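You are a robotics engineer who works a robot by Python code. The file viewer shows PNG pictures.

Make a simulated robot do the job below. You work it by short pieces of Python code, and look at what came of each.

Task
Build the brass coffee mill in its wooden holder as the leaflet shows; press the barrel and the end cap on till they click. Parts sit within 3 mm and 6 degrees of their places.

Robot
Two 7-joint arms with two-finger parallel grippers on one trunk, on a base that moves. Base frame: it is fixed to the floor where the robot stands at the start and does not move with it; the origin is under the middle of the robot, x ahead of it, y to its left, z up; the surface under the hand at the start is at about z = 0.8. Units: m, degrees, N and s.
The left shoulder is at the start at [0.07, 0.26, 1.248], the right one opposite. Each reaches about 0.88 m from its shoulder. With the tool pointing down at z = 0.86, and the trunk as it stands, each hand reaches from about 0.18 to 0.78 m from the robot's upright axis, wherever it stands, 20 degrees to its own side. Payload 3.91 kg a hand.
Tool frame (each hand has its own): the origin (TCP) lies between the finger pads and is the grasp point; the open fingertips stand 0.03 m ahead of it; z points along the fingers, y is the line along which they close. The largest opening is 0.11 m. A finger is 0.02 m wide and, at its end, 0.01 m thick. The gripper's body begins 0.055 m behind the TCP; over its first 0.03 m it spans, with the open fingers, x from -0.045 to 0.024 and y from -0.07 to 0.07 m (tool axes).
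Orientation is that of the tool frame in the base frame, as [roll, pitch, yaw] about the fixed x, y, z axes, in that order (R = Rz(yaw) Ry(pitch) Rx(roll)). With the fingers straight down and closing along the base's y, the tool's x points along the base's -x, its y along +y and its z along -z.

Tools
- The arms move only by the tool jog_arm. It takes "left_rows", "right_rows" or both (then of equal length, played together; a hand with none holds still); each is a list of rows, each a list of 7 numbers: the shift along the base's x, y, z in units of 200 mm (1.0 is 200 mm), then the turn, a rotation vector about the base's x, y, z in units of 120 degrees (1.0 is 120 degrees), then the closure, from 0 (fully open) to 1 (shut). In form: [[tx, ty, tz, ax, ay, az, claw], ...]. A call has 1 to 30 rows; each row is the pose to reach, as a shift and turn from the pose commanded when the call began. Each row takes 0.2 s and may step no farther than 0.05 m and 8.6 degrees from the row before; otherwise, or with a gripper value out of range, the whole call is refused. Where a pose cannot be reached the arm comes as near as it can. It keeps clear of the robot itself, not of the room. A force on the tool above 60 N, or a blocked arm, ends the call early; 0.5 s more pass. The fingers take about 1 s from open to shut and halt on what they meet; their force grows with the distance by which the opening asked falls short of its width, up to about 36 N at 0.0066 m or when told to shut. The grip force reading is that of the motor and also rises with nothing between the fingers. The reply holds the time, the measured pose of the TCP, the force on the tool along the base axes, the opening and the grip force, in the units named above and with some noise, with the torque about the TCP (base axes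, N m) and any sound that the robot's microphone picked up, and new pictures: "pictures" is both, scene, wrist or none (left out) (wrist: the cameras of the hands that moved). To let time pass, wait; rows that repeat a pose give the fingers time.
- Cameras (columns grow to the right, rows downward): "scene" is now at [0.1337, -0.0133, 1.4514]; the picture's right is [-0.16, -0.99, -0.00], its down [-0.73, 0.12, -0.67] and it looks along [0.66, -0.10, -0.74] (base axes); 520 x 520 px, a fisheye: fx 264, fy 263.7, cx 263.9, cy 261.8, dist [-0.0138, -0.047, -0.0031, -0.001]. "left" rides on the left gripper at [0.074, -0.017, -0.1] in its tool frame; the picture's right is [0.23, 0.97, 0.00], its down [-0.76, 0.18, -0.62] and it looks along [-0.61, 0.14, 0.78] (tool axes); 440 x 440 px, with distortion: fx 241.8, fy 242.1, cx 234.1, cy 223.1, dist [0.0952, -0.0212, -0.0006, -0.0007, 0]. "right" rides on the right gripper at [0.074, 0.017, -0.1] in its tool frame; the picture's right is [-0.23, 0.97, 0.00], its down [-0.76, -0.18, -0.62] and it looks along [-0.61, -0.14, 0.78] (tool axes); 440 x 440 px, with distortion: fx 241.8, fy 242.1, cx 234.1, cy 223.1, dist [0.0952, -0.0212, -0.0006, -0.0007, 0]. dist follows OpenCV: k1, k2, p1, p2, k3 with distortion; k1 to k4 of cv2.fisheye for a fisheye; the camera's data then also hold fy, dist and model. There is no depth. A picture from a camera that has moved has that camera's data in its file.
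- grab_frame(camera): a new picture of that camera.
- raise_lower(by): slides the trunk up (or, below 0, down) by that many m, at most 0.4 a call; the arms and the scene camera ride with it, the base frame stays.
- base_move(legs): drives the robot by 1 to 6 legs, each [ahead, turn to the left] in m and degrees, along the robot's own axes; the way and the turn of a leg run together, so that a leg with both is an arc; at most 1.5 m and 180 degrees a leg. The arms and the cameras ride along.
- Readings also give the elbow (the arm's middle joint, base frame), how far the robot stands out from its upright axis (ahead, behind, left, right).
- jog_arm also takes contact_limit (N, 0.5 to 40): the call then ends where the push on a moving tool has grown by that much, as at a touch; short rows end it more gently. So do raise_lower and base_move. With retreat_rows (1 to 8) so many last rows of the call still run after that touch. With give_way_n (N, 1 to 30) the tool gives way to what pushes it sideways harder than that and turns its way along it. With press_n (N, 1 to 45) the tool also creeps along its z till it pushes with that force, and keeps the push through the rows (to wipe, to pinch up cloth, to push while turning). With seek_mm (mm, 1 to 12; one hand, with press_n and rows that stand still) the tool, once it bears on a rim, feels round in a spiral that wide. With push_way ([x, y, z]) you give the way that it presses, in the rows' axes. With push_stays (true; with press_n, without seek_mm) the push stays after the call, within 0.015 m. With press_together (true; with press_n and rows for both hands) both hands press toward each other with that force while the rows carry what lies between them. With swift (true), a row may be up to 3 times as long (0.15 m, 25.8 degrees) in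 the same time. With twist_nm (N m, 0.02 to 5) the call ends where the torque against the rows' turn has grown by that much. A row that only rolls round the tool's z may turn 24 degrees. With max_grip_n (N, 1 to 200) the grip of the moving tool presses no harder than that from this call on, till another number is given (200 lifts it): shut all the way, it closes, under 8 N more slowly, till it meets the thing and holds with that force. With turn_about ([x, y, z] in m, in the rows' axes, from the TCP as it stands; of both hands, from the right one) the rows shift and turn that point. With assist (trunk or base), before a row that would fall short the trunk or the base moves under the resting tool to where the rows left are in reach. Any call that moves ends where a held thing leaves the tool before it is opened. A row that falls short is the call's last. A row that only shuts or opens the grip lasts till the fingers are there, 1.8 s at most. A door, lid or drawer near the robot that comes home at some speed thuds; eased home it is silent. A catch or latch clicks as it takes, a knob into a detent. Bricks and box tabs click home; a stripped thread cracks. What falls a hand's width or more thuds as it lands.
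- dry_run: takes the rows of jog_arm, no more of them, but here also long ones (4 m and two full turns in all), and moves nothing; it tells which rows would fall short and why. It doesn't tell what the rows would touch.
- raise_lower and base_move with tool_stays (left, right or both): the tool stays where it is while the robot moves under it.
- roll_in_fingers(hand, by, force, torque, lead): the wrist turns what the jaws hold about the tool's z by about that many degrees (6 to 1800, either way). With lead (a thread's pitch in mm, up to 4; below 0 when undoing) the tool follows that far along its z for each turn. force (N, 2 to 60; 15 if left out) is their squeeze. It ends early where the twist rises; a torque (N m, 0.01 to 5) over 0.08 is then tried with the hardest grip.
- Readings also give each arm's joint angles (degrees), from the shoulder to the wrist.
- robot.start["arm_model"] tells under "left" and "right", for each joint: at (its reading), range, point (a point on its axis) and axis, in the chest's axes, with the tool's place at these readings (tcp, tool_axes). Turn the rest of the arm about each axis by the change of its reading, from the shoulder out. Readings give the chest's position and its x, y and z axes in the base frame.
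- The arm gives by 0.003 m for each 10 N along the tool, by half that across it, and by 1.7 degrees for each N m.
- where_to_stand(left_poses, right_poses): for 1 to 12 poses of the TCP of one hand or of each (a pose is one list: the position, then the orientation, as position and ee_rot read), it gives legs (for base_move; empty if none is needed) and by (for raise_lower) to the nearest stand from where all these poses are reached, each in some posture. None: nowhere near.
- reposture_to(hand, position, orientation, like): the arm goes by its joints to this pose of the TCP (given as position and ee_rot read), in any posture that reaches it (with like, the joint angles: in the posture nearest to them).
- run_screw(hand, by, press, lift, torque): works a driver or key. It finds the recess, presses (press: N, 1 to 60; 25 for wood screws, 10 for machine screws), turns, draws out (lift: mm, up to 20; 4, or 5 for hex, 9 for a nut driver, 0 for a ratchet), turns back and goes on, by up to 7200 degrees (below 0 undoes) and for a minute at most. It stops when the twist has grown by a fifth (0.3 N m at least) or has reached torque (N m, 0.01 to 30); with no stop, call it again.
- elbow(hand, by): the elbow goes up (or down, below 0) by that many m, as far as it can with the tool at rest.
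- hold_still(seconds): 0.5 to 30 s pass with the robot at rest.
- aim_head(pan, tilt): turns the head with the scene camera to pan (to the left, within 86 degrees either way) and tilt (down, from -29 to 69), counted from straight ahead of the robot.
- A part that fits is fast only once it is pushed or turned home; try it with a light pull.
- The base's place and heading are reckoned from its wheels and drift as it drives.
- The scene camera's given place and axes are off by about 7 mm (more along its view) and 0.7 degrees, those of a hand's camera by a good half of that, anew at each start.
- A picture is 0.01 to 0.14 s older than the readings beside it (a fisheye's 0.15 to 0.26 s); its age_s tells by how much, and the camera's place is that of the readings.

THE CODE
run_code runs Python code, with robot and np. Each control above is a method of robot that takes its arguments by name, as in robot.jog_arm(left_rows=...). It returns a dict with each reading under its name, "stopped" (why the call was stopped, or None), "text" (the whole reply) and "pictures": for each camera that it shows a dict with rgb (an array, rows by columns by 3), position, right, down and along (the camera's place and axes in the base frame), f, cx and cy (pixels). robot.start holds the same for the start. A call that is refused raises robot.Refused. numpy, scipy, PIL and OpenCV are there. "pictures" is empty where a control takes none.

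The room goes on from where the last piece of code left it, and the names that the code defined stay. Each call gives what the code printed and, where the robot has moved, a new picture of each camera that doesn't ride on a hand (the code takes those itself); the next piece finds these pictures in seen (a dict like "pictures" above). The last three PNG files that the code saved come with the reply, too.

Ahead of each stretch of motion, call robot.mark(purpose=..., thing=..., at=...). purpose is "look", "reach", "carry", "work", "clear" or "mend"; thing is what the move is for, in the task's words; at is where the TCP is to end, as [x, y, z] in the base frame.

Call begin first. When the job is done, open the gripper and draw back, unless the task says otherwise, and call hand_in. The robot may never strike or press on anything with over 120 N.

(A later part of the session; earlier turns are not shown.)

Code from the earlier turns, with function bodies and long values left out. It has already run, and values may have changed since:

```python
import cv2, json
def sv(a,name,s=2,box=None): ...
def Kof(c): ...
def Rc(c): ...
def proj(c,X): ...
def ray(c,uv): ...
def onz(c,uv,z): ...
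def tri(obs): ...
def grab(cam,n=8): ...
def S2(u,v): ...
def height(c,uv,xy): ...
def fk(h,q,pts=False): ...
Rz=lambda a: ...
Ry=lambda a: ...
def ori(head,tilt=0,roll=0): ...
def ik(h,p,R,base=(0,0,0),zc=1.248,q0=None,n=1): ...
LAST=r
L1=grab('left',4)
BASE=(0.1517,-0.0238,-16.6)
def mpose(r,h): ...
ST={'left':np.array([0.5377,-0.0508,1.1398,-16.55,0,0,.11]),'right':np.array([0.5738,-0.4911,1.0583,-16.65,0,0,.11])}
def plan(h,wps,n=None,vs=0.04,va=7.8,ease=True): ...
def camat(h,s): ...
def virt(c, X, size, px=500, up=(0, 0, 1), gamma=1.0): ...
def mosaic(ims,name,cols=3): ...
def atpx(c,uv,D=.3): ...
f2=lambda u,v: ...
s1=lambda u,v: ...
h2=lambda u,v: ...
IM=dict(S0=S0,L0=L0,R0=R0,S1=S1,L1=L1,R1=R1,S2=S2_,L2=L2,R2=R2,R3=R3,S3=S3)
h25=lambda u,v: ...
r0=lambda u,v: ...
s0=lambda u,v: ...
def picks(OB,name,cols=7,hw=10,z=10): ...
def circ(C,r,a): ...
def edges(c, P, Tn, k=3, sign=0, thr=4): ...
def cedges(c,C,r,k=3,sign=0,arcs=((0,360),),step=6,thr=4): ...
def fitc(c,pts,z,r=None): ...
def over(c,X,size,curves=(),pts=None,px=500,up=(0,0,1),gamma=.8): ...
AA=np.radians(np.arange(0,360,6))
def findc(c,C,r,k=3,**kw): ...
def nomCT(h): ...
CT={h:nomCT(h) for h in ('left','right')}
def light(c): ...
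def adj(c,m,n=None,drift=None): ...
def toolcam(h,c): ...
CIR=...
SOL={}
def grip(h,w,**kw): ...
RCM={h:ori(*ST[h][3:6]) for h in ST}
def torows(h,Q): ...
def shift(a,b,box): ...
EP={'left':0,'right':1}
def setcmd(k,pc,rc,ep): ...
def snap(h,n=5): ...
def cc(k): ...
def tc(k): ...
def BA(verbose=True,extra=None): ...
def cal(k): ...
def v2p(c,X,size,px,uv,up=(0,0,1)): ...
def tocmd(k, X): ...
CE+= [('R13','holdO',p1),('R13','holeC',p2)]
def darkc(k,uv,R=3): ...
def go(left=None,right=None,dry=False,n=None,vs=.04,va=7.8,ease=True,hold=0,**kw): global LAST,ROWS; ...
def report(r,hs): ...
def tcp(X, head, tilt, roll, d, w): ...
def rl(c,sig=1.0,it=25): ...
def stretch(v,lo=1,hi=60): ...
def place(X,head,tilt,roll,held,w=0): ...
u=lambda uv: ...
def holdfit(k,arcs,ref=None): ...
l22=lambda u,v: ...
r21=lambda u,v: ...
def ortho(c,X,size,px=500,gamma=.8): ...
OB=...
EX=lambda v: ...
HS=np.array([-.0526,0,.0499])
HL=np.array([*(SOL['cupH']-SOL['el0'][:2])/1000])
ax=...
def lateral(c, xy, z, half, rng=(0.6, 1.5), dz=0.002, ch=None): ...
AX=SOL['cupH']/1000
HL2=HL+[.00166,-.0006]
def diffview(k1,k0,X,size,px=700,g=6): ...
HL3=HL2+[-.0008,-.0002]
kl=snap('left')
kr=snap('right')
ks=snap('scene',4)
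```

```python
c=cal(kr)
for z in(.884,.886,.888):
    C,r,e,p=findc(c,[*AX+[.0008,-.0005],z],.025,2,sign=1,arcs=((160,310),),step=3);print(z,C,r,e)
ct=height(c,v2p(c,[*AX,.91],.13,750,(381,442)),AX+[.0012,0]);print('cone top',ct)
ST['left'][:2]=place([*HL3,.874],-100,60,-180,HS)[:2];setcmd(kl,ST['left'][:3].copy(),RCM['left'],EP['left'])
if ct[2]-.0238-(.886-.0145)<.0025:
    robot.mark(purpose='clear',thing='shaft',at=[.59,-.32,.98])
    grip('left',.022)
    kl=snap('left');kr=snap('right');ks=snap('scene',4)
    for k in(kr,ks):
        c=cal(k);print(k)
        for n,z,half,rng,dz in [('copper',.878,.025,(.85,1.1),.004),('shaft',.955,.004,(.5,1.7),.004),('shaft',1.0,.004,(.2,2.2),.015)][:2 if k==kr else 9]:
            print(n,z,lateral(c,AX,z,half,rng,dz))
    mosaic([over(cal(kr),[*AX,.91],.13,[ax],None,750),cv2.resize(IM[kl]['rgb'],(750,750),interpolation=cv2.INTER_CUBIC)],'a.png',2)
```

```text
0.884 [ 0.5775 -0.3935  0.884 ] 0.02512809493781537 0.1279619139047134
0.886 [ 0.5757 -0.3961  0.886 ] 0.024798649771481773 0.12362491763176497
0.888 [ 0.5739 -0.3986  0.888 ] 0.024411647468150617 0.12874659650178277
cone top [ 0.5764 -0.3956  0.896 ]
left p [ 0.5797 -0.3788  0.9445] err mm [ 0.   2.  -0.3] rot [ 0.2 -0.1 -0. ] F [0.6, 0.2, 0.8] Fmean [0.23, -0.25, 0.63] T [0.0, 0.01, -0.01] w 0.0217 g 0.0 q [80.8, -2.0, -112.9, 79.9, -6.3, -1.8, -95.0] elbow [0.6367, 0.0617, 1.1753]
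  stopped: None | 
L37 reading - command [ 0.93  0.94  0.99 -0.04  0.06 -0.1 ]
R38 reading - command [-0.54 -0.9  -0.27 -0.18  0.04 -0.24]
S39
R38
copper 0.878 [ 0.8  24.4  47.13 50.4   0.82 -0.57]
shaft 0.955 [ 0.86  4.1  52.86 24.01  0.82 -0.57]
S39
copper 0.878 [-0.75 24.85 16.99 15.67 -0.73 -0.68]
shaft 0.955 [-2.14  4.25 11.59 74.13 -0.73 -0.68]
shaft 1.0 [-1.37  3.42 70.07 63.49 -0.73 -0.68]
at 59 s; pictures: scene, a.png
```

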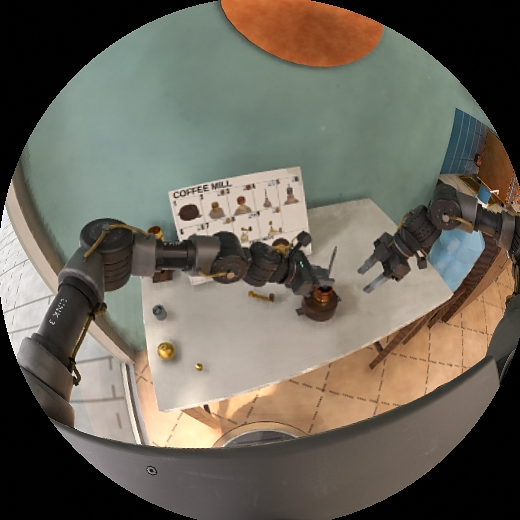

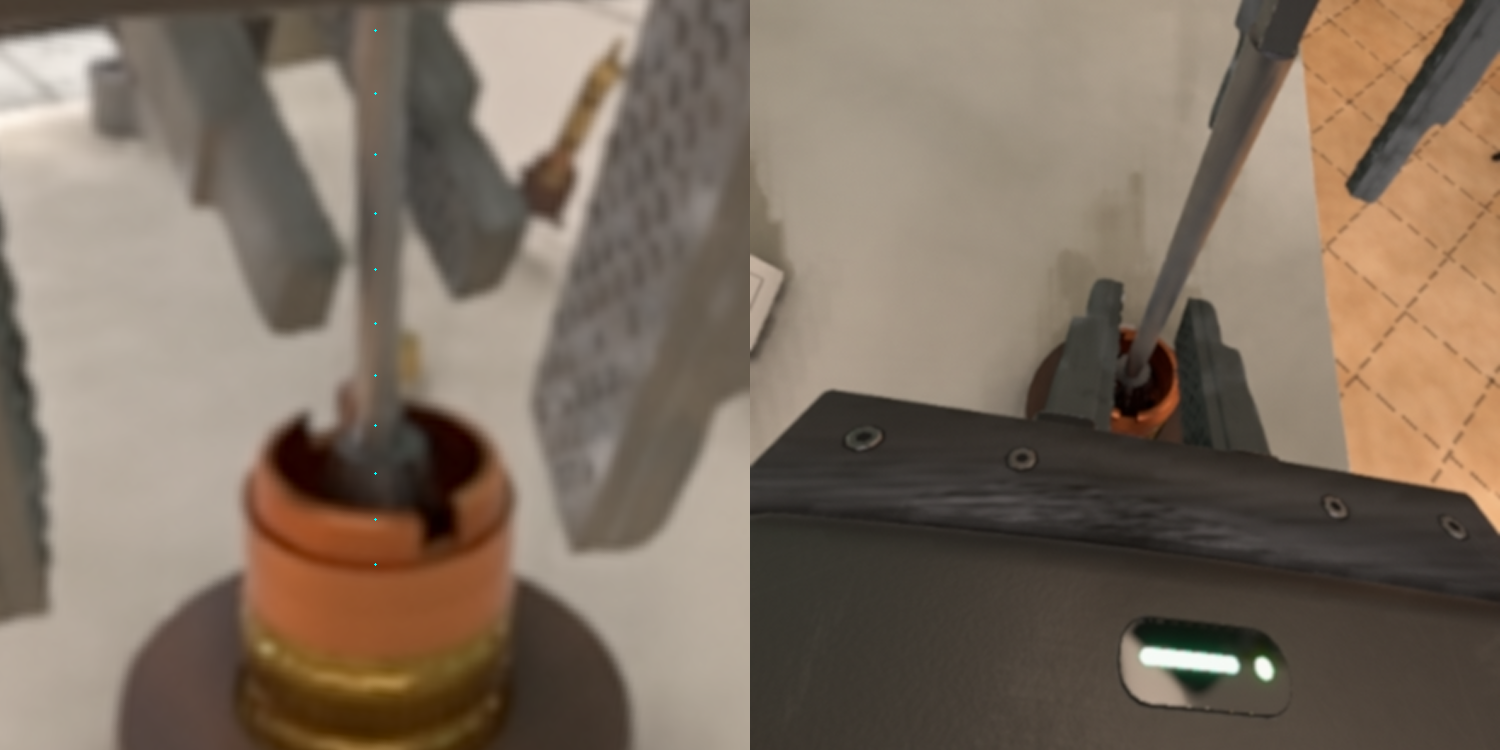

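```python
CO=AX+[.0007,-.0003]
c=cal('R16');X0=[.738,.043,.815]
ub=lambda uv:v2p(cc('R16'),X0,.06,750,uv)
c1=cal('L1');
b1=v2p(L1,atpx(L1,(287,198)),.05,500,(238,212),up=(1,0,0))
Bt,res=tri([(c,ub((349,146))),(c1,b1)]);print('burr top',Bt,res)
for z in(.828,.832):
    C,r,e,p=findc(cc('R16'),onz(cc('R16'),ub((349,146)),z),.0175,2,arcs=((120,320),),step=4);print(C,r,e)
print('bottom',fitc(cc('R16'),np.array([ub(q) for q in[(150,515),(220,575),(350,606),(470,580),(560,510)]]),.80))
mosaic([ortho(rl(cal('R38'),.8,15),[*CO,.8925],.07),ortho(rl(cal('L37'),1,15),[*CO,.8925],.07),ortho(rl(cal('R21'),.8,15),[*CO,.8925],.07),over(rl(cal('R17'),.8,15),[.736,.041,.81],.06,[]),over(rl(cal('L1'),1,25),[.736,.041,.815],.06,[]),over(rl(cal('R38'),.8,25),[.736,.041,.815],.06,[])],'a.png')
def segd(a,b,P):
    t=np.clip((P-a)@(b-a)/((b-a)@(b-a)),0,1);return np.linalg.norm(P-a-t[:,None]*(b-a),axis=1).min()
SHAFT=np.linspace([*AX,.85],[*AX,1.05],21)
def check(h,W,q=None,every=2):
    q=q or LAST[h+'_joint angles'];B=Rz(BASE[2]);o=np.array([*BASE[:2],1.247]);Q=plan(h,W)
    for s in list(Q[::every])+[Q[-1]]:
        q,e,m,el=ik(h,s[:3],ori(*s[3:6]),BASE,q0=q);P=[B@x+o for x in fk(h,q,True)[2]];R=ori(*s[3:6])
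        T_=(SHAFT-s[:3])@R
        box=lambda lo,hi:np.linalg.norm(np.maximum(np.maximum(np.array(lo)-T_,T_-np.array(hi)),0),axis=1).min()
        print(s[:4].round(2),q,e,m,el,'upper %.2f fore %.2f wrist %.2f body %.3f cam %.3f'%(segd(P[1],P[3],SHAFT),segd(P[3],P[4],SHAFT),segd(P[4],P[6],SHAFT),box([-.047,-.075,-.13],[.03,.075,-.055]),np.linalg.norm(T_-CT[h][0]-[.012,0,-.015],axis=1).min()-.03))
WR=[[.45,-.46,1.0,55,22,0,.05],[.44,-.30,1.0,42,18,0,.05],[.55,-.12,.97,38,34,0,.056],tcp([.736,.041,.86],38,47,0,.035,.058)]
check('right',WR)
```

```text
burr top [0.7403 0.0463 0.834 ] [array([ 0.4, -0.3]), array([-0.1,  0.2])]
[0.7485 0.0549 0.828 ] 0.019503188736718947 0.144272195686794
[0.7435 0.0506 0.832 ] 0.018927858972594372 0.14225752307505007
bottom (array([0.7427, 0.0493, 0.8   ]), np.float64(0.018161008431958177), np.float64(0.06487356192804924))
[ 0.49 -0.48  0.98 62.74] [ 101.   66. -111.  116.  -56.   12.   62.] 0.0 28 [ 0.22 -0.66  1.27] upper 0.45 fore 0.28 wrist 0.18 body 0.092 cam 0.215
[ 0.45 -0.45  1.   52.65] [ 102.   69. -106.  132.  -63.    3.   84.] 0.0 12 [ 0.2  -0.67  1.28] upper 0.46 fore 0.30 wrist 0.20 body 0.097 cam 0.228
[ 0.44 -0.37  1.   45.71] [ 107.   55. -112.  143.  -60.   -9.  112.] 0.0 1 [ 0.28 -0.64  1.31] upper 0.43 fore 0.28 wrist 0.18 body 0.064 cam 0.206
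[ 0.44 -0.29  1.   41.77] [ 126.   22. -147.  144.  -25.  -18.  129.] 14.6 0 [ 0.4  -0.5   1.44] upper 0.42 fore 0.26 wrist 0.18 body 0.093 cam 0.209
[ 0.46 -0.23  0.99 39.74] [ 126.    5. -147.  144.  -16.  -28.  142.] 2.6 0 [ 0.45 -0.4   1.45] upper 0.40 fore 0.27 wrist 0.21 body 0.125 cam 0.211
[ 0.51 -0.17  0.98 38.39] [ 103.   12. -114.  137.  -53.  -32.  151.] 0.0 7 [ 0.48 -0.45  1.32] upper 0.29 fore 0.25 wrist 0.23 body 0.147 cam 0.211
[ 0.56 -0.11  0.97 38.  ] [  97.    7. -112.  126.  -50.  -36.  144.] 0.0 18 [ 0.5  -0.42  1.28] upper 0.24 fore 0.22 wrist 0.25 body 0.172 cam 0.224
[ 0.61 -0.06  0.95 38.  ] [  89.    3. -108.  113.  -46.  -38.  133.] 0.0 26 [ 0.51 -0.39  1.23] upper 0.19 fore 0.18 wrist 0.26 body 0.211 cam 0.247
[ 0.66 -0.02  0.92 38.  ] [  76.    1. -100.   98.  -41.  -40.  113.] 0.0 24 [ 0.5  -0.37  1.15] upper 0.13 fore 0.12 wrist 0.25 body 0.255 cam 0.279
[ 0.71  0.02  0.89 38.  ] [ 64.  -4. -90.  82. -34. -39.  90.] 0.0 19 [ 0.48 -0.34  1.08] upper 0.11 fore 0.11 wrist 0.27 body 0.297 cam 0.310
[ 0.72  0.03  0.88 38.  ] [ 63.  -5. -89.  78. -32. -38.  86.] 0.0 18 [ 0.48 -0.33  1.08] upper 0.12 fore 0.12 wrist 0.27 body 0.306 cam 0.317
at 59 s; pictures: a.png
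```

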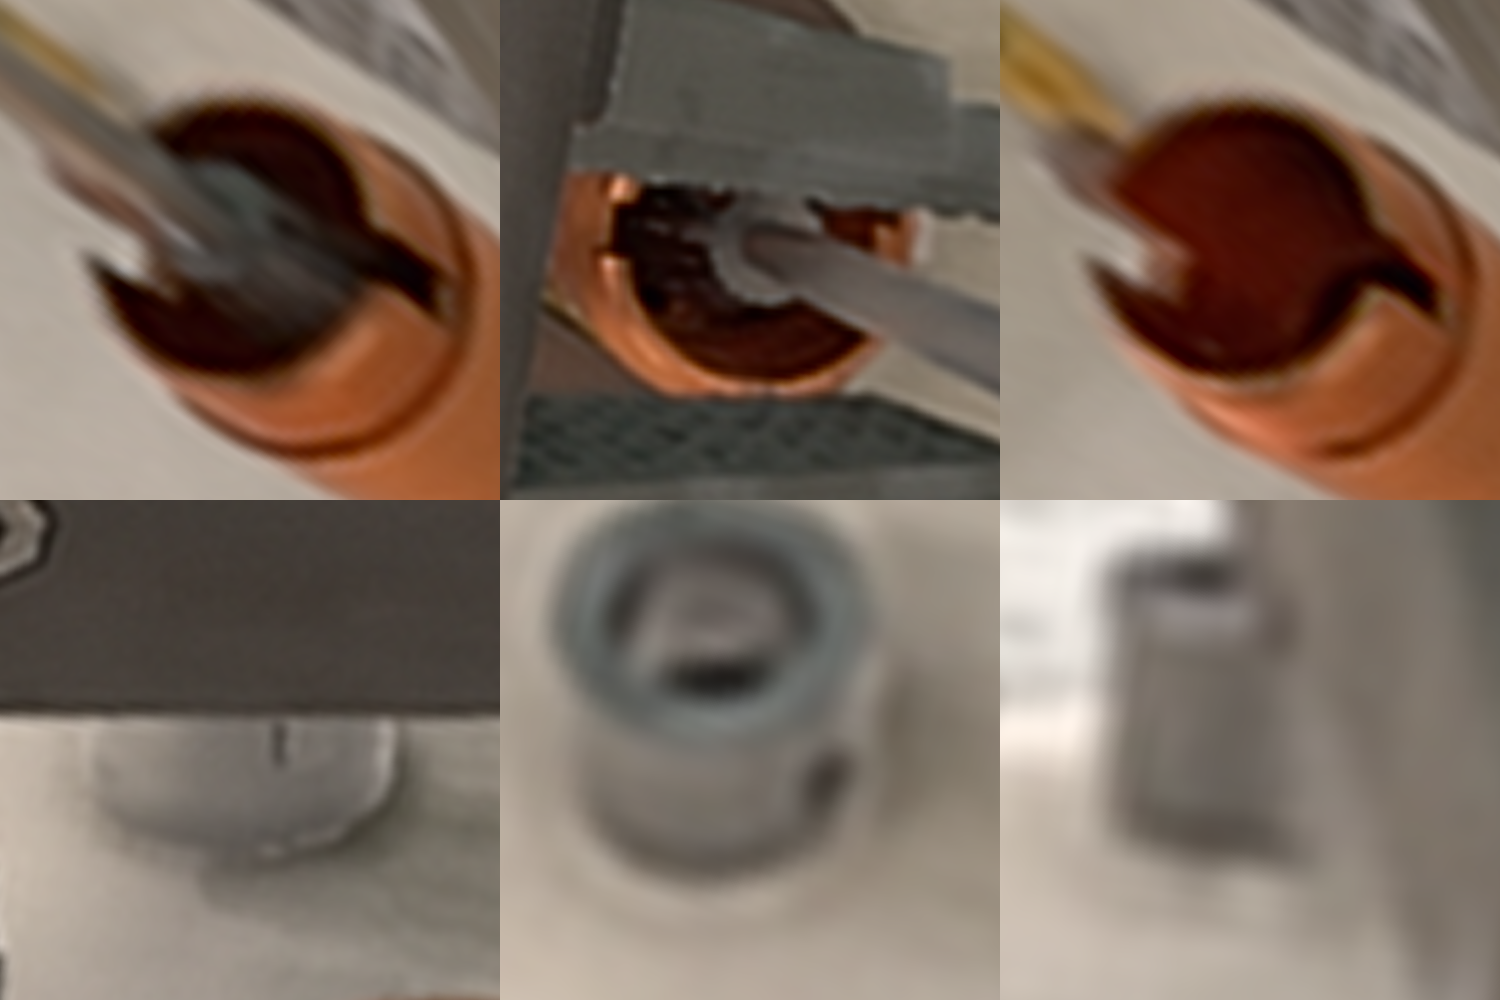

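```python
_plan=plan;FR={}
def plan(h,wps,n=None,vs=0.04,va=7.8,ease=True):
    if n and h in FR:
        m=max(len(_plan(h,wps,None,.045,8,ease)),int(n*FR[h]));m=min(m,n);Q=_plan(h,wps,m,vs,va,ease);return np.vstack([Q]+[Q[-1]]*(n-m))
    return _plan(h,wps,n,vs,va,ease)
BU=np.array([.7412,.0482])
WR=[[.50,-.475,1.10,60,27,0,.052],[.54,-.39,1.155,52,27,0,.055],[.60,-.2,1.125,42,32,0,.058],[.66,-.04,.97,38,44,0,.058],tcp([*BU,.855],38,47,0,.04,.058)]
check('right',WR)
s=ST['left'].copy();s[:3]-=RCM['left'][:,2]*.05;s[6]=.035
WL=[s,[.69,-.14,1.0,-62,60,-180,.07],[.82,.0,1.0,-27,60,-180,.08],[.945,.008,.99,-15,60,-180,.08]]
check('left',WL,every=3)
FR={'left':.7}
go(left=WL,right=WR,n=26,dry=True)
```

```text
[ 0.51 -0.48  0.99 65.35] [ 103.   64. -111.  113.  -56.   16.   59.] 0.0 28 [ 0.23 -0.66  1.28] upper 0.45 fore 0.29 wrist 0.18 body 0.089 cam 0.208
[ 0.5  -0.48  1.07 61.85] [ 108.   66. -100.  116.  -67.   21.   68.] 0.0 17 [ 0.22 -0.66  1.3 ] upper 0.46 fore 0.35 wrist 0.22 body 0.131 cam 0.226
[ 0.51 -0.45  1.13 56.9 ] [ 122.   62. -108.  119.  -64.   24.   81.] 0.0 20 [ 0.22 -0.65  1.35] upper 0.47 fore 0.38 wrist 0.25 body 0.164 cam 0.229
[ 0.54 -0.38  1.15 51.25] [ 121.   52. -103.  122.  -61.   20.  101.] 0.0 22 [ 0.28 -0.62  1.38] upper 0.45 fore 0.37 wrist 0.24 body 0.152 cam 0.192
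[ 0.57 -0.3   1.15 46.71] [116.  41. -98. 124. -60.  10. 117.] 0.0 20 [ 0.34 -0.59  1.38] upper 0.42 fore 0.34 wrist 0.22 body 0.132 cam 0.162
[ 0.59 -0.23  1.13 43.08] [112.  30. -95. 124. -59.   0. 129.] 0.0 20 [ 0.4  -0.54  1.37] upper 0.38 fore 0.33 wrist 0.23 body 0.140 cam 0.158
[ 0.61 -0.17  1.11 40.88] [107.  20. -95. 121. -59.  -9. 135.] 0.0 23 [ 0.45 -0.49  1.36] upper 0.34 fore 0.30 wrist 0.25 body 0.167 cam 0.172
[ 0.63 -0.11  1.06 39.14] [ 99.  12. -96. 117. -56. -23. 134.] 0.0 27 [ 0.49 -0.45  1.3 ] upper 0.27 fore 0.26 wrist 0.26 body 0.185 cam 0.194
[ 0.65 -0.06  0.99 38.11] [ 87.   6. -97. 108. -50. -34. 126.] 0.0 29 [ 0.5  -0.41  1.23] upper 0.19 fore 0.18 wrist 0.26 body 0.212 cam 0.236
[ 0.68 -0.01  0.94 38.  ] [ 76.   1. -96.  96. -42. -39. 109.] 0.0 24 [ 0.5  -0.37  1.15] upper 0.13 fore 0.13 wrist 0.25 body 0.260 cam 0.279
[ 0.71  0.02  0.89 38.  ] [ 67.  -5. -94.  80. -32. -37.  93.] 0.0 18 [ 0.49 -0.33  1.1 ] upper 0.12 fore 0.12 wrist 0.27 body 0.303 cam 0.315
[ 0.72  0.03  0.88 38.  ] [ 65.  -6. -93.  77. -31. -36.  89.] 0.0 17 [ 0.49 -0.32  1.09] upper 0.12 fore 0.12 wrist 0.28 body 0.311 cam 0.322
[   0.58   -0.36    0.96 -100.  ] [  82.    1. -113.   84.   -7.   -3.  -95.] 0.0 24 [0.64 0.08 1.18] upper 0.50 fore 0.27 wrist 0.15 body 0.064 cam 0.068
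[  0.61  -0.26   0.99 -91.76] [  87.   16. -114.  104.   -6.  -14.  -92.] 0.0 33 [0.67 0.18 1.21] upper 0.60 fore 0.37 wrist 0.25 body 0.165 cam 0.178
[  0.67  -0.16   1.   -67.52] [  87.   30. -114.  117.   -6.  -36.  -85.] 0.0 27 [0.67 0.27 1.22] upper 0.66 fore 0.46 wrist 0.34 body 0.234 cam 0.286
[  0.74  -0.06   1.   -45.31] [  90.   40. -118.  121.   -6.  -49.  -76.] 0.0 23 [0.65 0.33 1.23] upper 0.69 fore 0.53 wrist 0.42 body 0.316 cam 0.388
[  0.83   0.     1.   -26.03] [ 70.  46. -85. 112. -27. -56. -74.] 0.0 32 [0.62 0.37 1.15] upper 0.69 fore 0.56 wrist 0.48 body 0.392 cam 0.461
[  0.93   0.01   0.99 -15.86] [ 70.  38. -81.  90. -25. -51. -77.] 0.0 54 [0.64 0.32 1.14] upper 0.68 fore 0.55 wrist 0.50 body 0.421 cam 0.507
[  0.94   0.01   0.99 -15.  ] [ 70.  37. -80.  86. -25. -50. -79.] 0.0 58 [0.64 0.31 1.14] upper 0.68 fore 0.55 wrist 0.51 body 0.427 cam 0.514
26 rows every row is in reach
at 59 s; pictures: scene
```

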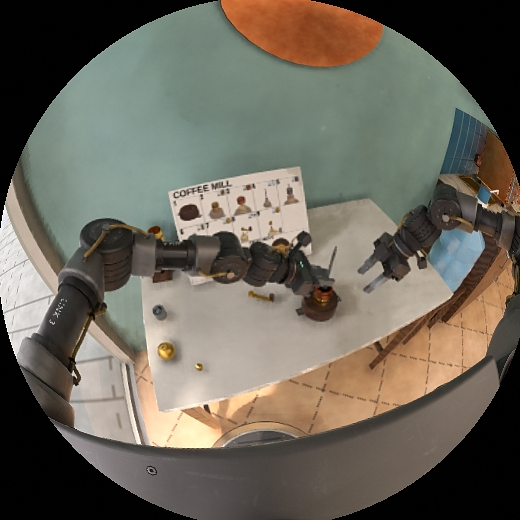

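```python
robot.mark(purpose='reach',thing='grey ring burr',at=tcp([*BU,.828],38,47,0,.024,0)[:3])
go(left=WL,right=WR,n=26);FR={}
kl=snap('left');kr=snap('right');ks=snap('scene',3)
c=cc(kr)
mosaic([over(rl(c,.8,15),[*BU,.817],.07,[circ([*BU,.834],.0185,AA),circ([*BU,.80],.0185,AA)],None,800),cv2.resize(IM[kl]['rgb'],(800,800),interpolation=cv2.INTER_CUBIC)],'a.png',2)
```

```text
left p [0.946  0.0111 0.9898] err mm [ 1.   3.1 -0.2] rot [-0.1  0.1 -0.3] F [-0.9, 0.6, 0.2] Fmean None T [0.02, -0.02, -0.01] w 0.079 g 0.1 q [88.2, 34.4, -110.8, 86.5, -22.3, -44.3, -55.9] elbow [0.6604, 0.295, 1.2258]
right p [0.7183 0.0281 0.8819] err mm [ 0.2 -2.1 -0.4] rot [-0.2  0.1 -0.5] F [-0.9, -0.5, -0.2] Fmean None T [-0.04, 0.0, 0.0] w 0.0573 g 0.1 q [78.0, -9.4, -112.1, 78.0, -23.9, -29.7, 109.0] elbow [0.509, -0.3037, 1.1551]
  stopped: None | 
L40 reading - command [-0.64  1.16  0.07 -0.11  0.09 -0.41]
R41 reading - command [-0.74 -0.73  1.66 -0.13  0.27 -0.33]
S42
at 65 s; pictures: scene, a.png
```

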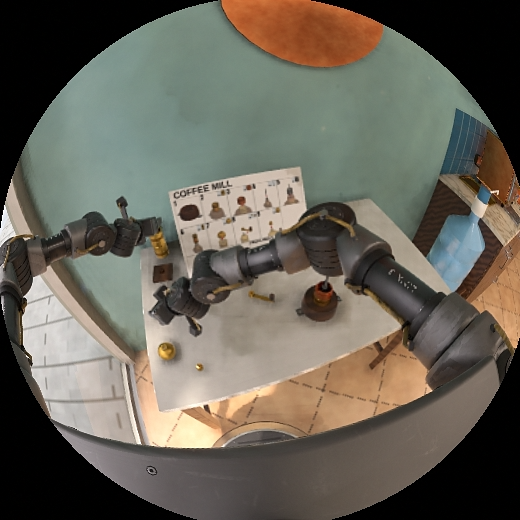

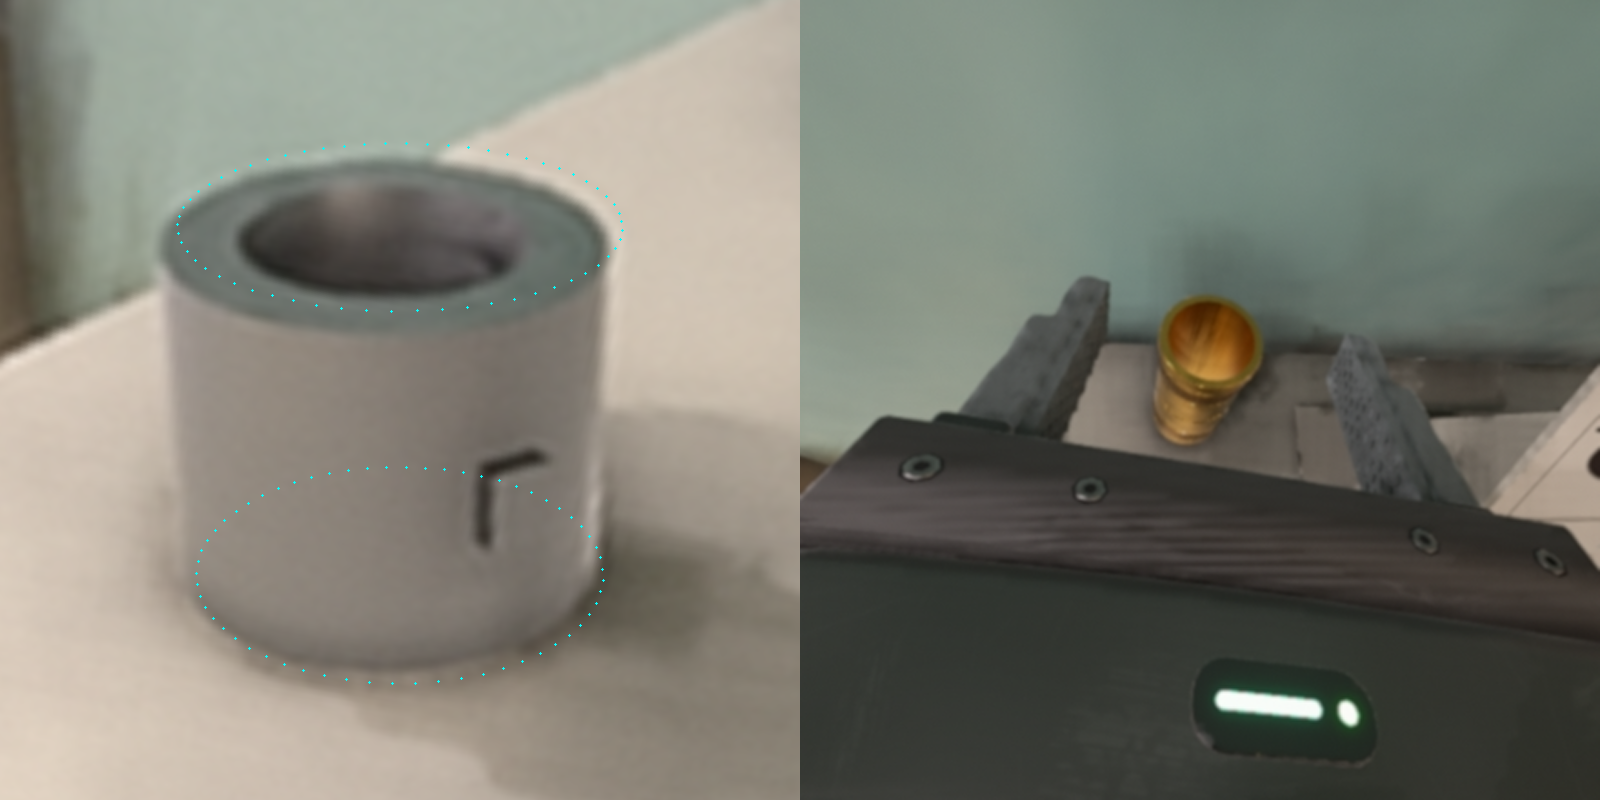

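```python
u41=lambda uv:v2p(cc('R41'),[*BU,.817],.07,800,uv)
CIR['burO']=('bur','burz',BU,.8325,.0185)
CE+=[('R41','burO',np.array([u41(q) for q in[(160,247),(200,198),(290,167),(385,158),(480,168),(570,199),(609,247),(560,298),(480,323),(385,332),(290,324),(205,297)]])),
('R16','burO',np.array([ub(q) for q in[(112,145),(190,55),(349,24),(510,55),(586,145),(510,240),(349,273),(190,240)]])),
('L1','burO',np.array([v2p(cal('L1'),[.736,.041,.815],.06,500,q) for q in[(52,120),(100,22),(325,22),(372,120),(325,213),(212,252),(100,213)]]))]
C,r,e,p=findc(cc('L40'),onz(cc('L40'),(411*.55,340*.55),.909),.0224,2,sign=0,step=6);print(C,r,e)
CIR['barO']=('bar','barz',[1.004,-.008],.909,.027)
for k in('L40','L24','L22'):
    C,r,e,p=findc(cal(k),[*SOL['bar']/1000,.908],.027,2.5,sign=np.array([0,0,1.]),arcs=((-115,60),),step=5);print(k,C,r,e);CE.append((k,'barO',p))
OB.append(('L40','tcf',np.array([(1100-800)*.55-.5,342*.55-.5]))) if False else None
BA(['left','right','bur','burz','rburO','bar','barz','rbarO'],extra=EX)
Bc=tocmd('R41',[*SOL['bur']/1000,SOL['burz'][0]/1000]);print(Bc)
hv=lambda a:np.array([np.cos(np.radians(a)),np.sin(np.radians(a))])
W=[[*(Bc[:2]-.0139*hv(38)),Bc[2]+.014,38,47,0,.052]]
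go(right=W,vs=.013)
kr=snap('right');c=cc(kr)
mosaic([over(rl(c,.8,15),[*Bc[:2],.817],.07,[circ(Bc,SOL['rburO'][0]/1000,AA),circ([*Bc[:2],.80],.0185,AA),np.array([ST['right'][:3]+RCM['right']@[x,y,.0295] for x in(-.0096,.0096) for y in(-.027,.027)])],None,1000)],'a.png',1)
```

```text
[ 1.0034 -0.0094  0.909 ] 0.022745039828557172 0.10096158013121227
L40 [ 1.0042 -0.0096  0.908 ] 0.026472332225386693 0.09585432823745743
L24 [ 1.0009 -0.0065  0.908 ] 0.028065923902110074 0.47988813051960677
L22 [ 1.0011 -0.0069  0.908 ] 0.027712636220220094 0.6493427308155199
    L22 shsh [-0.4  0.9]
    R0 holeT 0.4
    R1 holeT 0.52
    R13 holdO 0.37
    R13 holeC 0.4
    R19 holdO 0.37
    L22 barI 0.42
    L24 barI 0.43
    L24 barO 1.9
    L22 barO 1.43
left [-0.98  5.74 -4.47 -0.68 -0.26 -0.05  0.2 ] +- [0.39 0.59 0.78 0.15 0.12 0.1  0.27]
right [-1.01  0.31 -0.6   0.36  0.51 -0.26 -0.08] +- [0.3  0.5  0.73 0.1  0.1  0.06 0.24]
bar [1004.99   -8.44] +- [1.22 0.67]
barz [909.6] +- [1.17]
bur [742.67  48.14] +- [1.01 0.73]
burz [832.51] +- [0.94]
rburO [18.85] +- [0.15]
rbarO [26.03] +- [0.2]
[0.7424 0.0504 0.8317]
right p [0.7318 0.041  0.8443] err mm [ 0.4 -0.9 -1.4] rot [-0.3  0.2 -0.5] F [-0.2, -0.3, 0.5] Fmean None T [0.01, 0.0, 0.01] w 0.0542 g 0.0 q [73.2, -12.7, -114.1, 68.1, -19.9, -26.0, 104.2] elbow [0.5042, -0.2821, 1.1307]
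  stopped: None | 
R43 reading - command [ 0.32 -0.74  0.42 -0.26  0.15 -0.45]
at 66 s; pictures: scene, a.png
```

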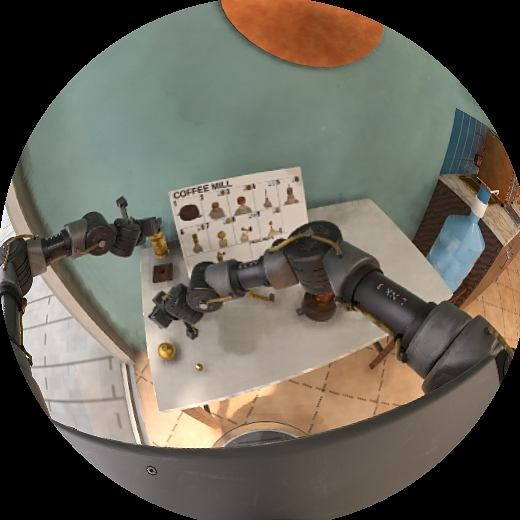

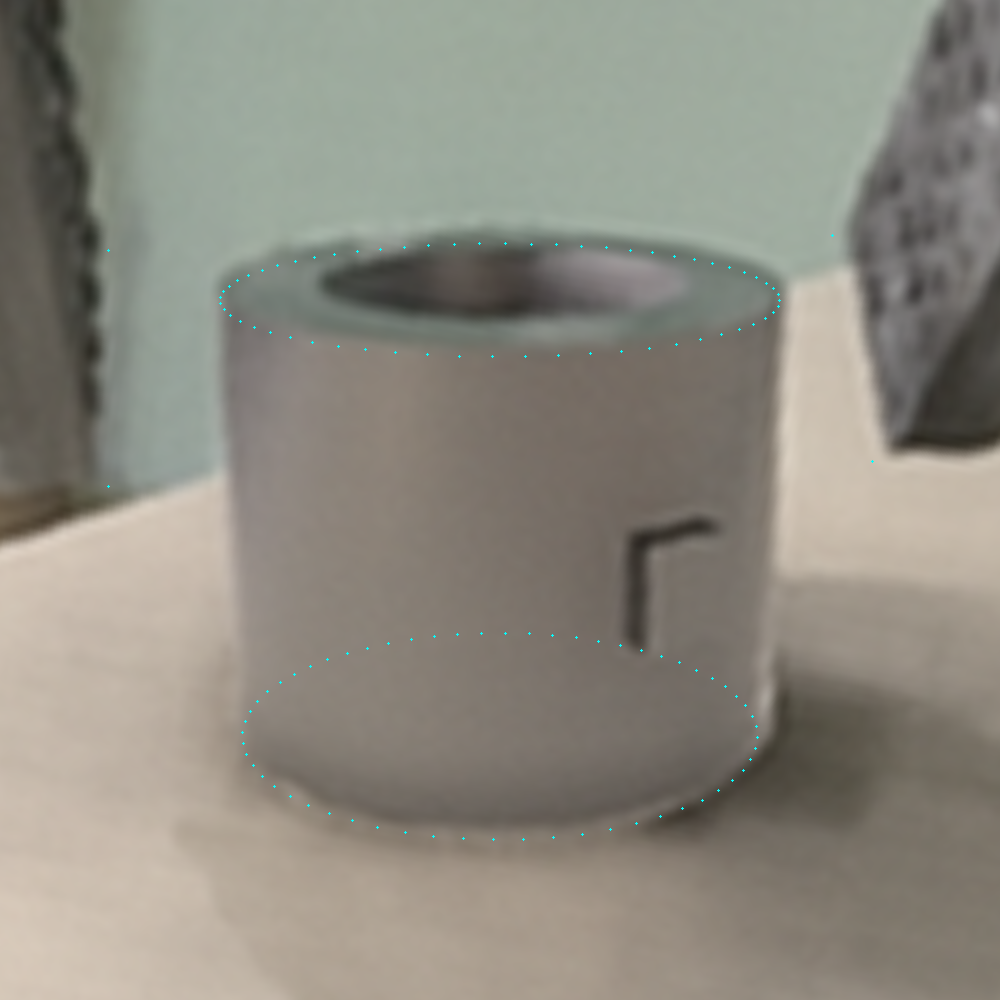

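```python
CE=[o for o in CE if not(o[1]=='barO' and o[0] in('L24','L22'))]
BA(['left','right','bur','burz','rburO','bar','barz','rbarO','cupH','er3'],extra=EX)
grip('right',0.0)
kr=snap('right');c=cc(kr)
l=lateral(c,Bc[:2],.812,.0189,(.85,1.15),.003);print(l)
B2=Bc+np.r_[l[4:]*l[0]/1000,.0008];HB=RCM['right'].T@(B2-ST['right'][:3]);print('burr top in tool',HB)
vh=np.degrees(np.arctan2(*(B2-c['position'])[1::-1]));print('view heading',vh,'lug',vh+32)
hd=38+84.5-(vh+31.7);print(hd)
TR=tocmd('R21',[*CO,.886]);print(TR)
for z in(.96,1.0,1.03):print(lateral(cal('S39'),AX,z,.004,(.3,2),.012))
WR=[place([B2[0]-.008,B2[1]-.008,.88],38,47,0,HB),place([.68,-.08,1.03],41,47,0,HB),place([.625,-.26,1.115],50,47,0,HB),place([*TR[:2],1.10],hd,47,0,HB)]
check('right',WR,every=3);go(right=WR,dry=True,vs=.03)
mosaic([over(rl(c,.8,15),[*Bc[:2],.817],.07,[circ(B2,.0189,AA)],None,700)],'a.png',1)
```

```text
R0 holeT 0.4
    R1 holeT 0.52
    R13 holdO 0.37
    R13 holeC 0.4
    R19 holdO 0.37
left [-0.45  3.93 -4.58 -0.1  -0.09  0.06  0.22] +- [0.38 0.54 0.76 0.13 0.12 0.1  0.27]
right [-1.    0.01 -0.47  0.36  0.51 -0.24 -0.06] +- [0.29 0.46 0.71 0.1  0.1  0.06 0.24]
er3 [-0.43 -1.19  0.98 -0.16  0.06 -0.25] +- [0.4  0.43 0.49 0.06 0.06 0.06]
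cupH [ 575.14 -395.57] +- [0.69 0.37]
bar [1004.25   -8.12] +- [1.23 0.65]
barz [908.79] +- [1.17]
bur [742.04  47.93] +- [0.99 0.72]
burz [832.47] +- [0.92]
rburO [18.78] +- [0.15]
rbarO [26.39] +- [0.34]
right p [0.7312 0.0402 0.8463] err mm [-0.2 -1.7  0.6] rot [-0.3  0.3 -0.4] F [0.1, -0.1, 0.7] Fmean [0.15, 0.02, 0.17] T [0.03, 0.0, 0.03] w 0.0367 g 36.1 q [73.2, -12.7, -113.9, 68.1, -20.0, -26.0, 104.3] elbow [0.5042, -0.2821, 1.1307]
  stopped: None | 
R44 reading - command [ 0.41 -0.72  1.96 -0.16  0.23 -0.55]
[ 0.17 19.03 25.29 29.79  0.52 -0.85]
burr top in tool [ 0.0002 -0.0002  0.0192]
view heading 31.2194361791595 lug 63.2194361791595
59.580563820840496
[ 0.5759 -0.3939  0.8855]
[-1.08  3.17 19.02 63.56 -0.73 -0.68]
[-1.53  3.42 71.14 64.3  -0.73 -0.68]
[-0.75  3.15 66.92 64.85 -0.73 -0.68]
[ 0.73  0.04  0.86 38.  ] [ 58.  -8. -84.  70. -30. -37.  76.] 0.0 15 [ 0.47 -0.3   1.05] upper 0.14 fore 0.14 wrist 0.28 body 0.324 cam 0.332
[ 0.7  -0.    0.96 38.59] [ 62.  -2. -72.  89. -52. -44.  90.] 0.0 21 [ 0.48 -0.35  1.08] upper 0.11 fore 0.11 wrist 0.26 body 0.278 cam 0.289
[ 0.67 -0.08  1.04 40.68] [ 73.  10. -70. 106. -66. -36. 109.] 0.0 18 [ 0.48 -0.43  1.14] upper 0.14 fore 0.13 wrist 0.24 body 0.201 cam 0.208
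[ 0.65 -0.17  1.09 44.26] [ 88.  26. -80. 118. -57. -20. 115.] 0.0 26 [ 0.44 -0.53  1.24] upper 0.27 fore 0.23 wrist 0.21 body 0.152 cam 0.130
[ 0.62 -0.27  1.13 49.76] [ 94.  43. -81. 121. -52.  -2. 104.] 0.0 23 [ 0.36 -0.61  1.27] upper 0.37 fore 0.27 wrist 0.18 body 0.114 cam 0.087
[ 0.58 -0.37  1.12 56.63] [ 92.  58. -81. 117. -53.  15.  85.] 0.0 27 [ 0.27 -0.65  1.26] upper 0.42 fore 0.30 wrist 0.17 body 0.094 cam 0.118
[ 0.57 -0.41  1.11 59.58] [ 92.  63. -82. 114. -53.  22.  76.] 0.0 30 [ 0.24 -0.66  1.26] upper 0.44 fore 0.32 wrist 0.19 body 0.107 cam 0.145
23 rows every row is in reach
at 67 s; pictures: scene, a.png
```

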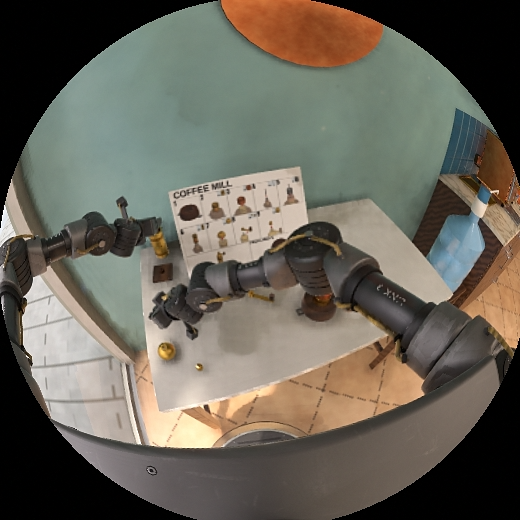

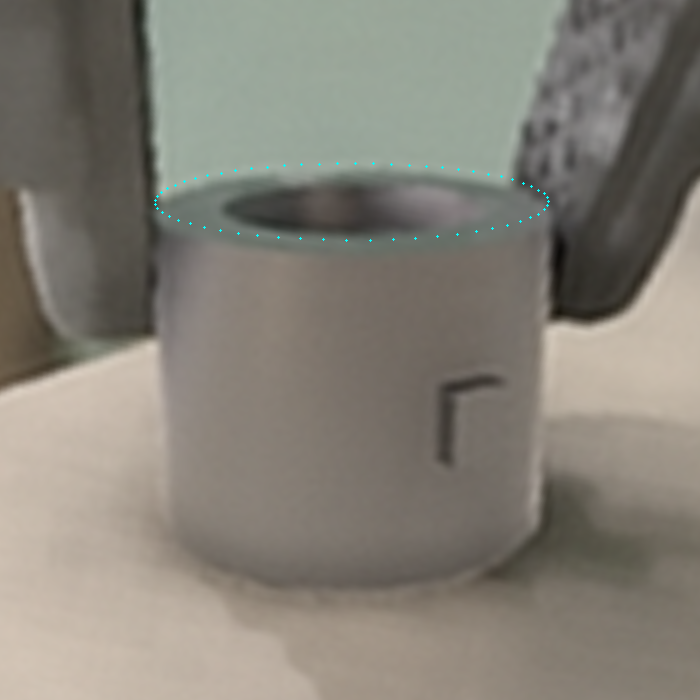

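```python
B2[2]-=.0008;HB=RCM['right'].T@(B2-ST['right'][:3])
WR=[place([B2[0]-.008,B2[1]-.008,.88],38,47,0,HB),place([.68,-.08,1.03],41,47,0,HB),place([.625,-.26,1.11],50,47,0,HB),place([*TR[:2],1.092],hd,47,0,HB)]
robot.mark(purpose='carry',thing='grey ring burr',at=place([*TR[:2],.907],hd,47,0,HB)[:3])
go(right=WR,vs=.03)
kr=snap('right');ks=snap('scene',4);c=cc(kr)
ax2=np.linspace([*TR[:2],.87],[*TR[:2],1.11],25)
print('burr',lateral(c,TR[:2],1.07,.0189,(.85,1.15),.003),'shaft',lateral(c,TR[:2],1.01,.004,(.3,2),.006))
mosaic([over(rl(c,.8,15),[*TR[:2],1.05],.11,[circ([*TR[:2],1.092],.0189,AA),ax2],None,800),over(cal(ks),[*AX,1.02],.2,[ax],None,800)],'a.png',2)
```

```text
right p [ 0.5672 -0.4067  1.1069] err mm [-1.5 -0.9  0.9] rot [ 0.2 -0.3 -0.3] F [-0.3, 0.1, -1.4] Fmean None T [0.01, 0.0, -0.02] w 0.0367 g 35.8 q [105.2, 63.0, -102.2, 114.2, -42.3, 23.0, 77.3] elbow [0.2369, -0.6569, 1.2909]
  stopped: None | 
R45 reading - command [-0.91  0.04  1.51 -0.   -0.1  -0.29]
S46
burr [ 0.74 20.05 37.63 33.68  0.8  -0.6 ] shaft [ 1.15  3.7  26.39 43.42  0.8  -0.6 ]
at 72 s; pictures: scene, a.png
```

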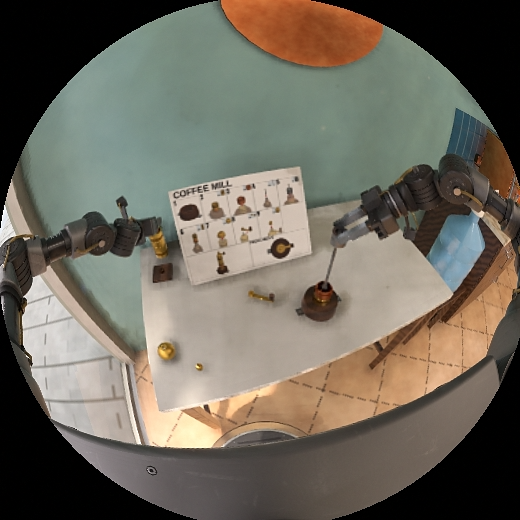

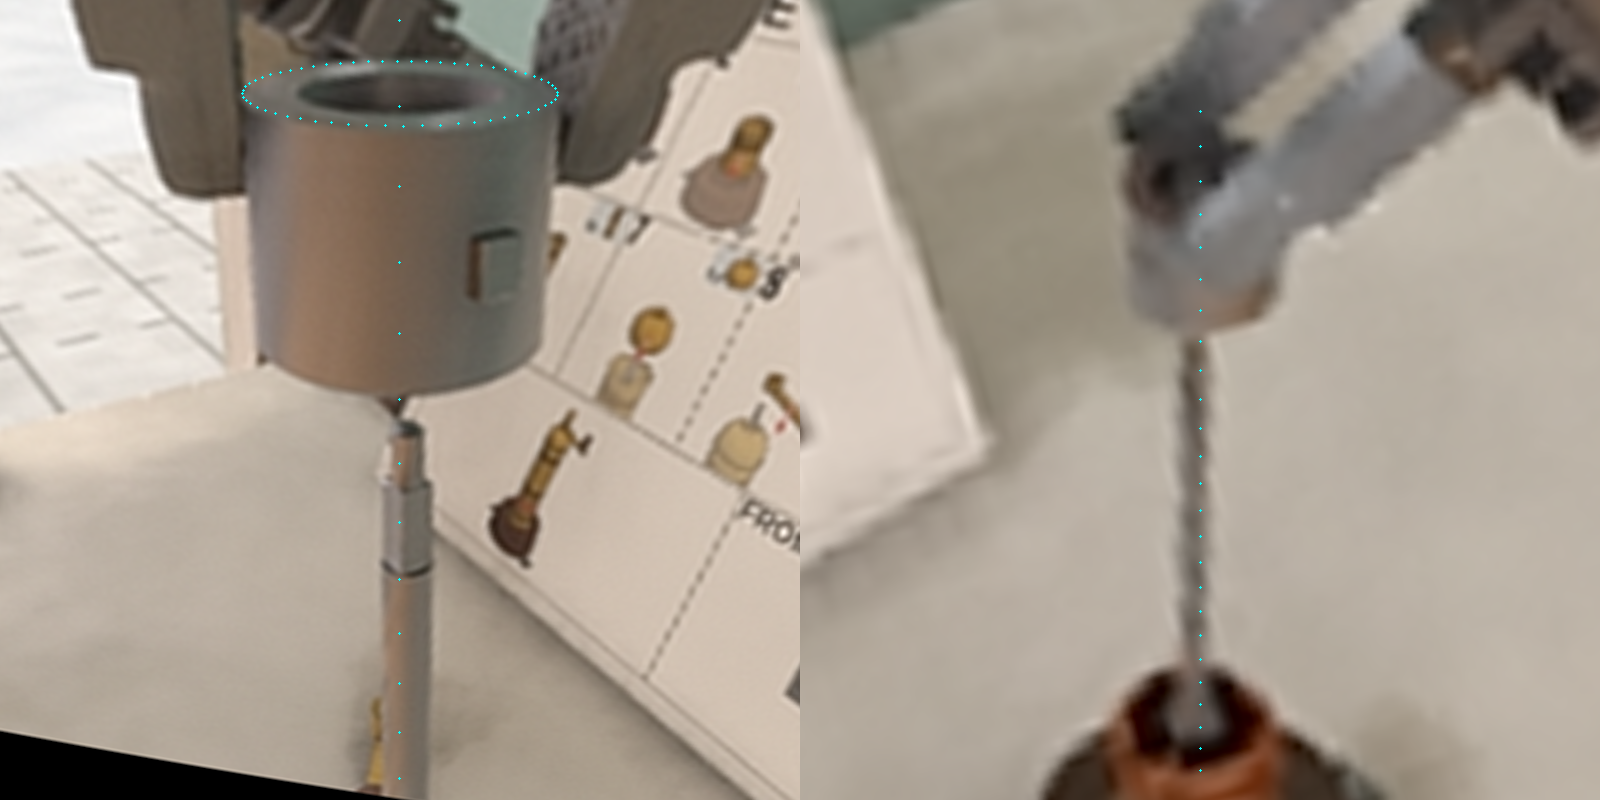

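```python
go(right=[place([TR[0]+.0008,TR[1],1.04],hd,47,0,HB),place([TR[0]+.0005,TR[1],.929],hd,47,0,HB)],vs=.018)
kr=snap('right');ks=snap('scene',4);c=cc(kr)
T0=TR[:2]+[.0005,0]
print('burr',lateral(c,T0,.907,.0189,(.9,1.1),.003),'copper',lateral(c,T0,.876,.025,(.9,1.1),.003),'shaft',lateral(c,T0,.94,.004,(.3,2),.003))
print('scene burr',lateral(cal(ks),AX,.908,.0189,(.85,1.15),.003),'copper',lateral(cal(ks),AX,.878,.025,(.85,1.1),.003),'shaft',lateral(cal(ks),AX,.98,.004,(.3,2),.015))
mosaic([over(rl(c,.8,15),[*T0,.897],.085,[circ([*T0,.929],.0189,AA),circ([*T0,.8845],.025,AA),circ([*T0,.8665],.025,AA)],None,900),over(cal(ks),[*AX,.90],.12,[ax],None,900)],'a.png',2)
```

```text
right p [ 0.5666 -0.4073  0.9434] err mm [-2.6 -1.5  0.4] rot [ 0.1 -0.2 -0.2] F [-0.1, 0.4, -1.4] Fmean None T [-0.01, 0.03, -0.01] w 0.0367 g 36.2 q [86.4, 59.5, -110.5, 107.2, -26.5, 14.7, 62.7] elbow [0.2629, -0.6533, 1.2218]
  stopped: None | 
R47 reading - command [-1.73 -0.31 -0.06  0.04 -0.21 -0.26]
S48
burr [-0.05 19.13 31.14 26.17  0.8  -0.6 ] copper [ 0.85 25.05 31.52 34.77  0.8  -0.6 ] shaft [ 1.07  3.67 49.67 55.59  0.8  -0.6 ]
scene burr [ 1.17 20.28 59.03 11.23 -0.73 -0.68] copper [-0.57 25.68  6.94 12.69 -0.73 -0.68] shaft [-2.28  3.52 37.8   6.47 -0.73 -0.68]
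at 75 s; pictures: scene, a.png
```

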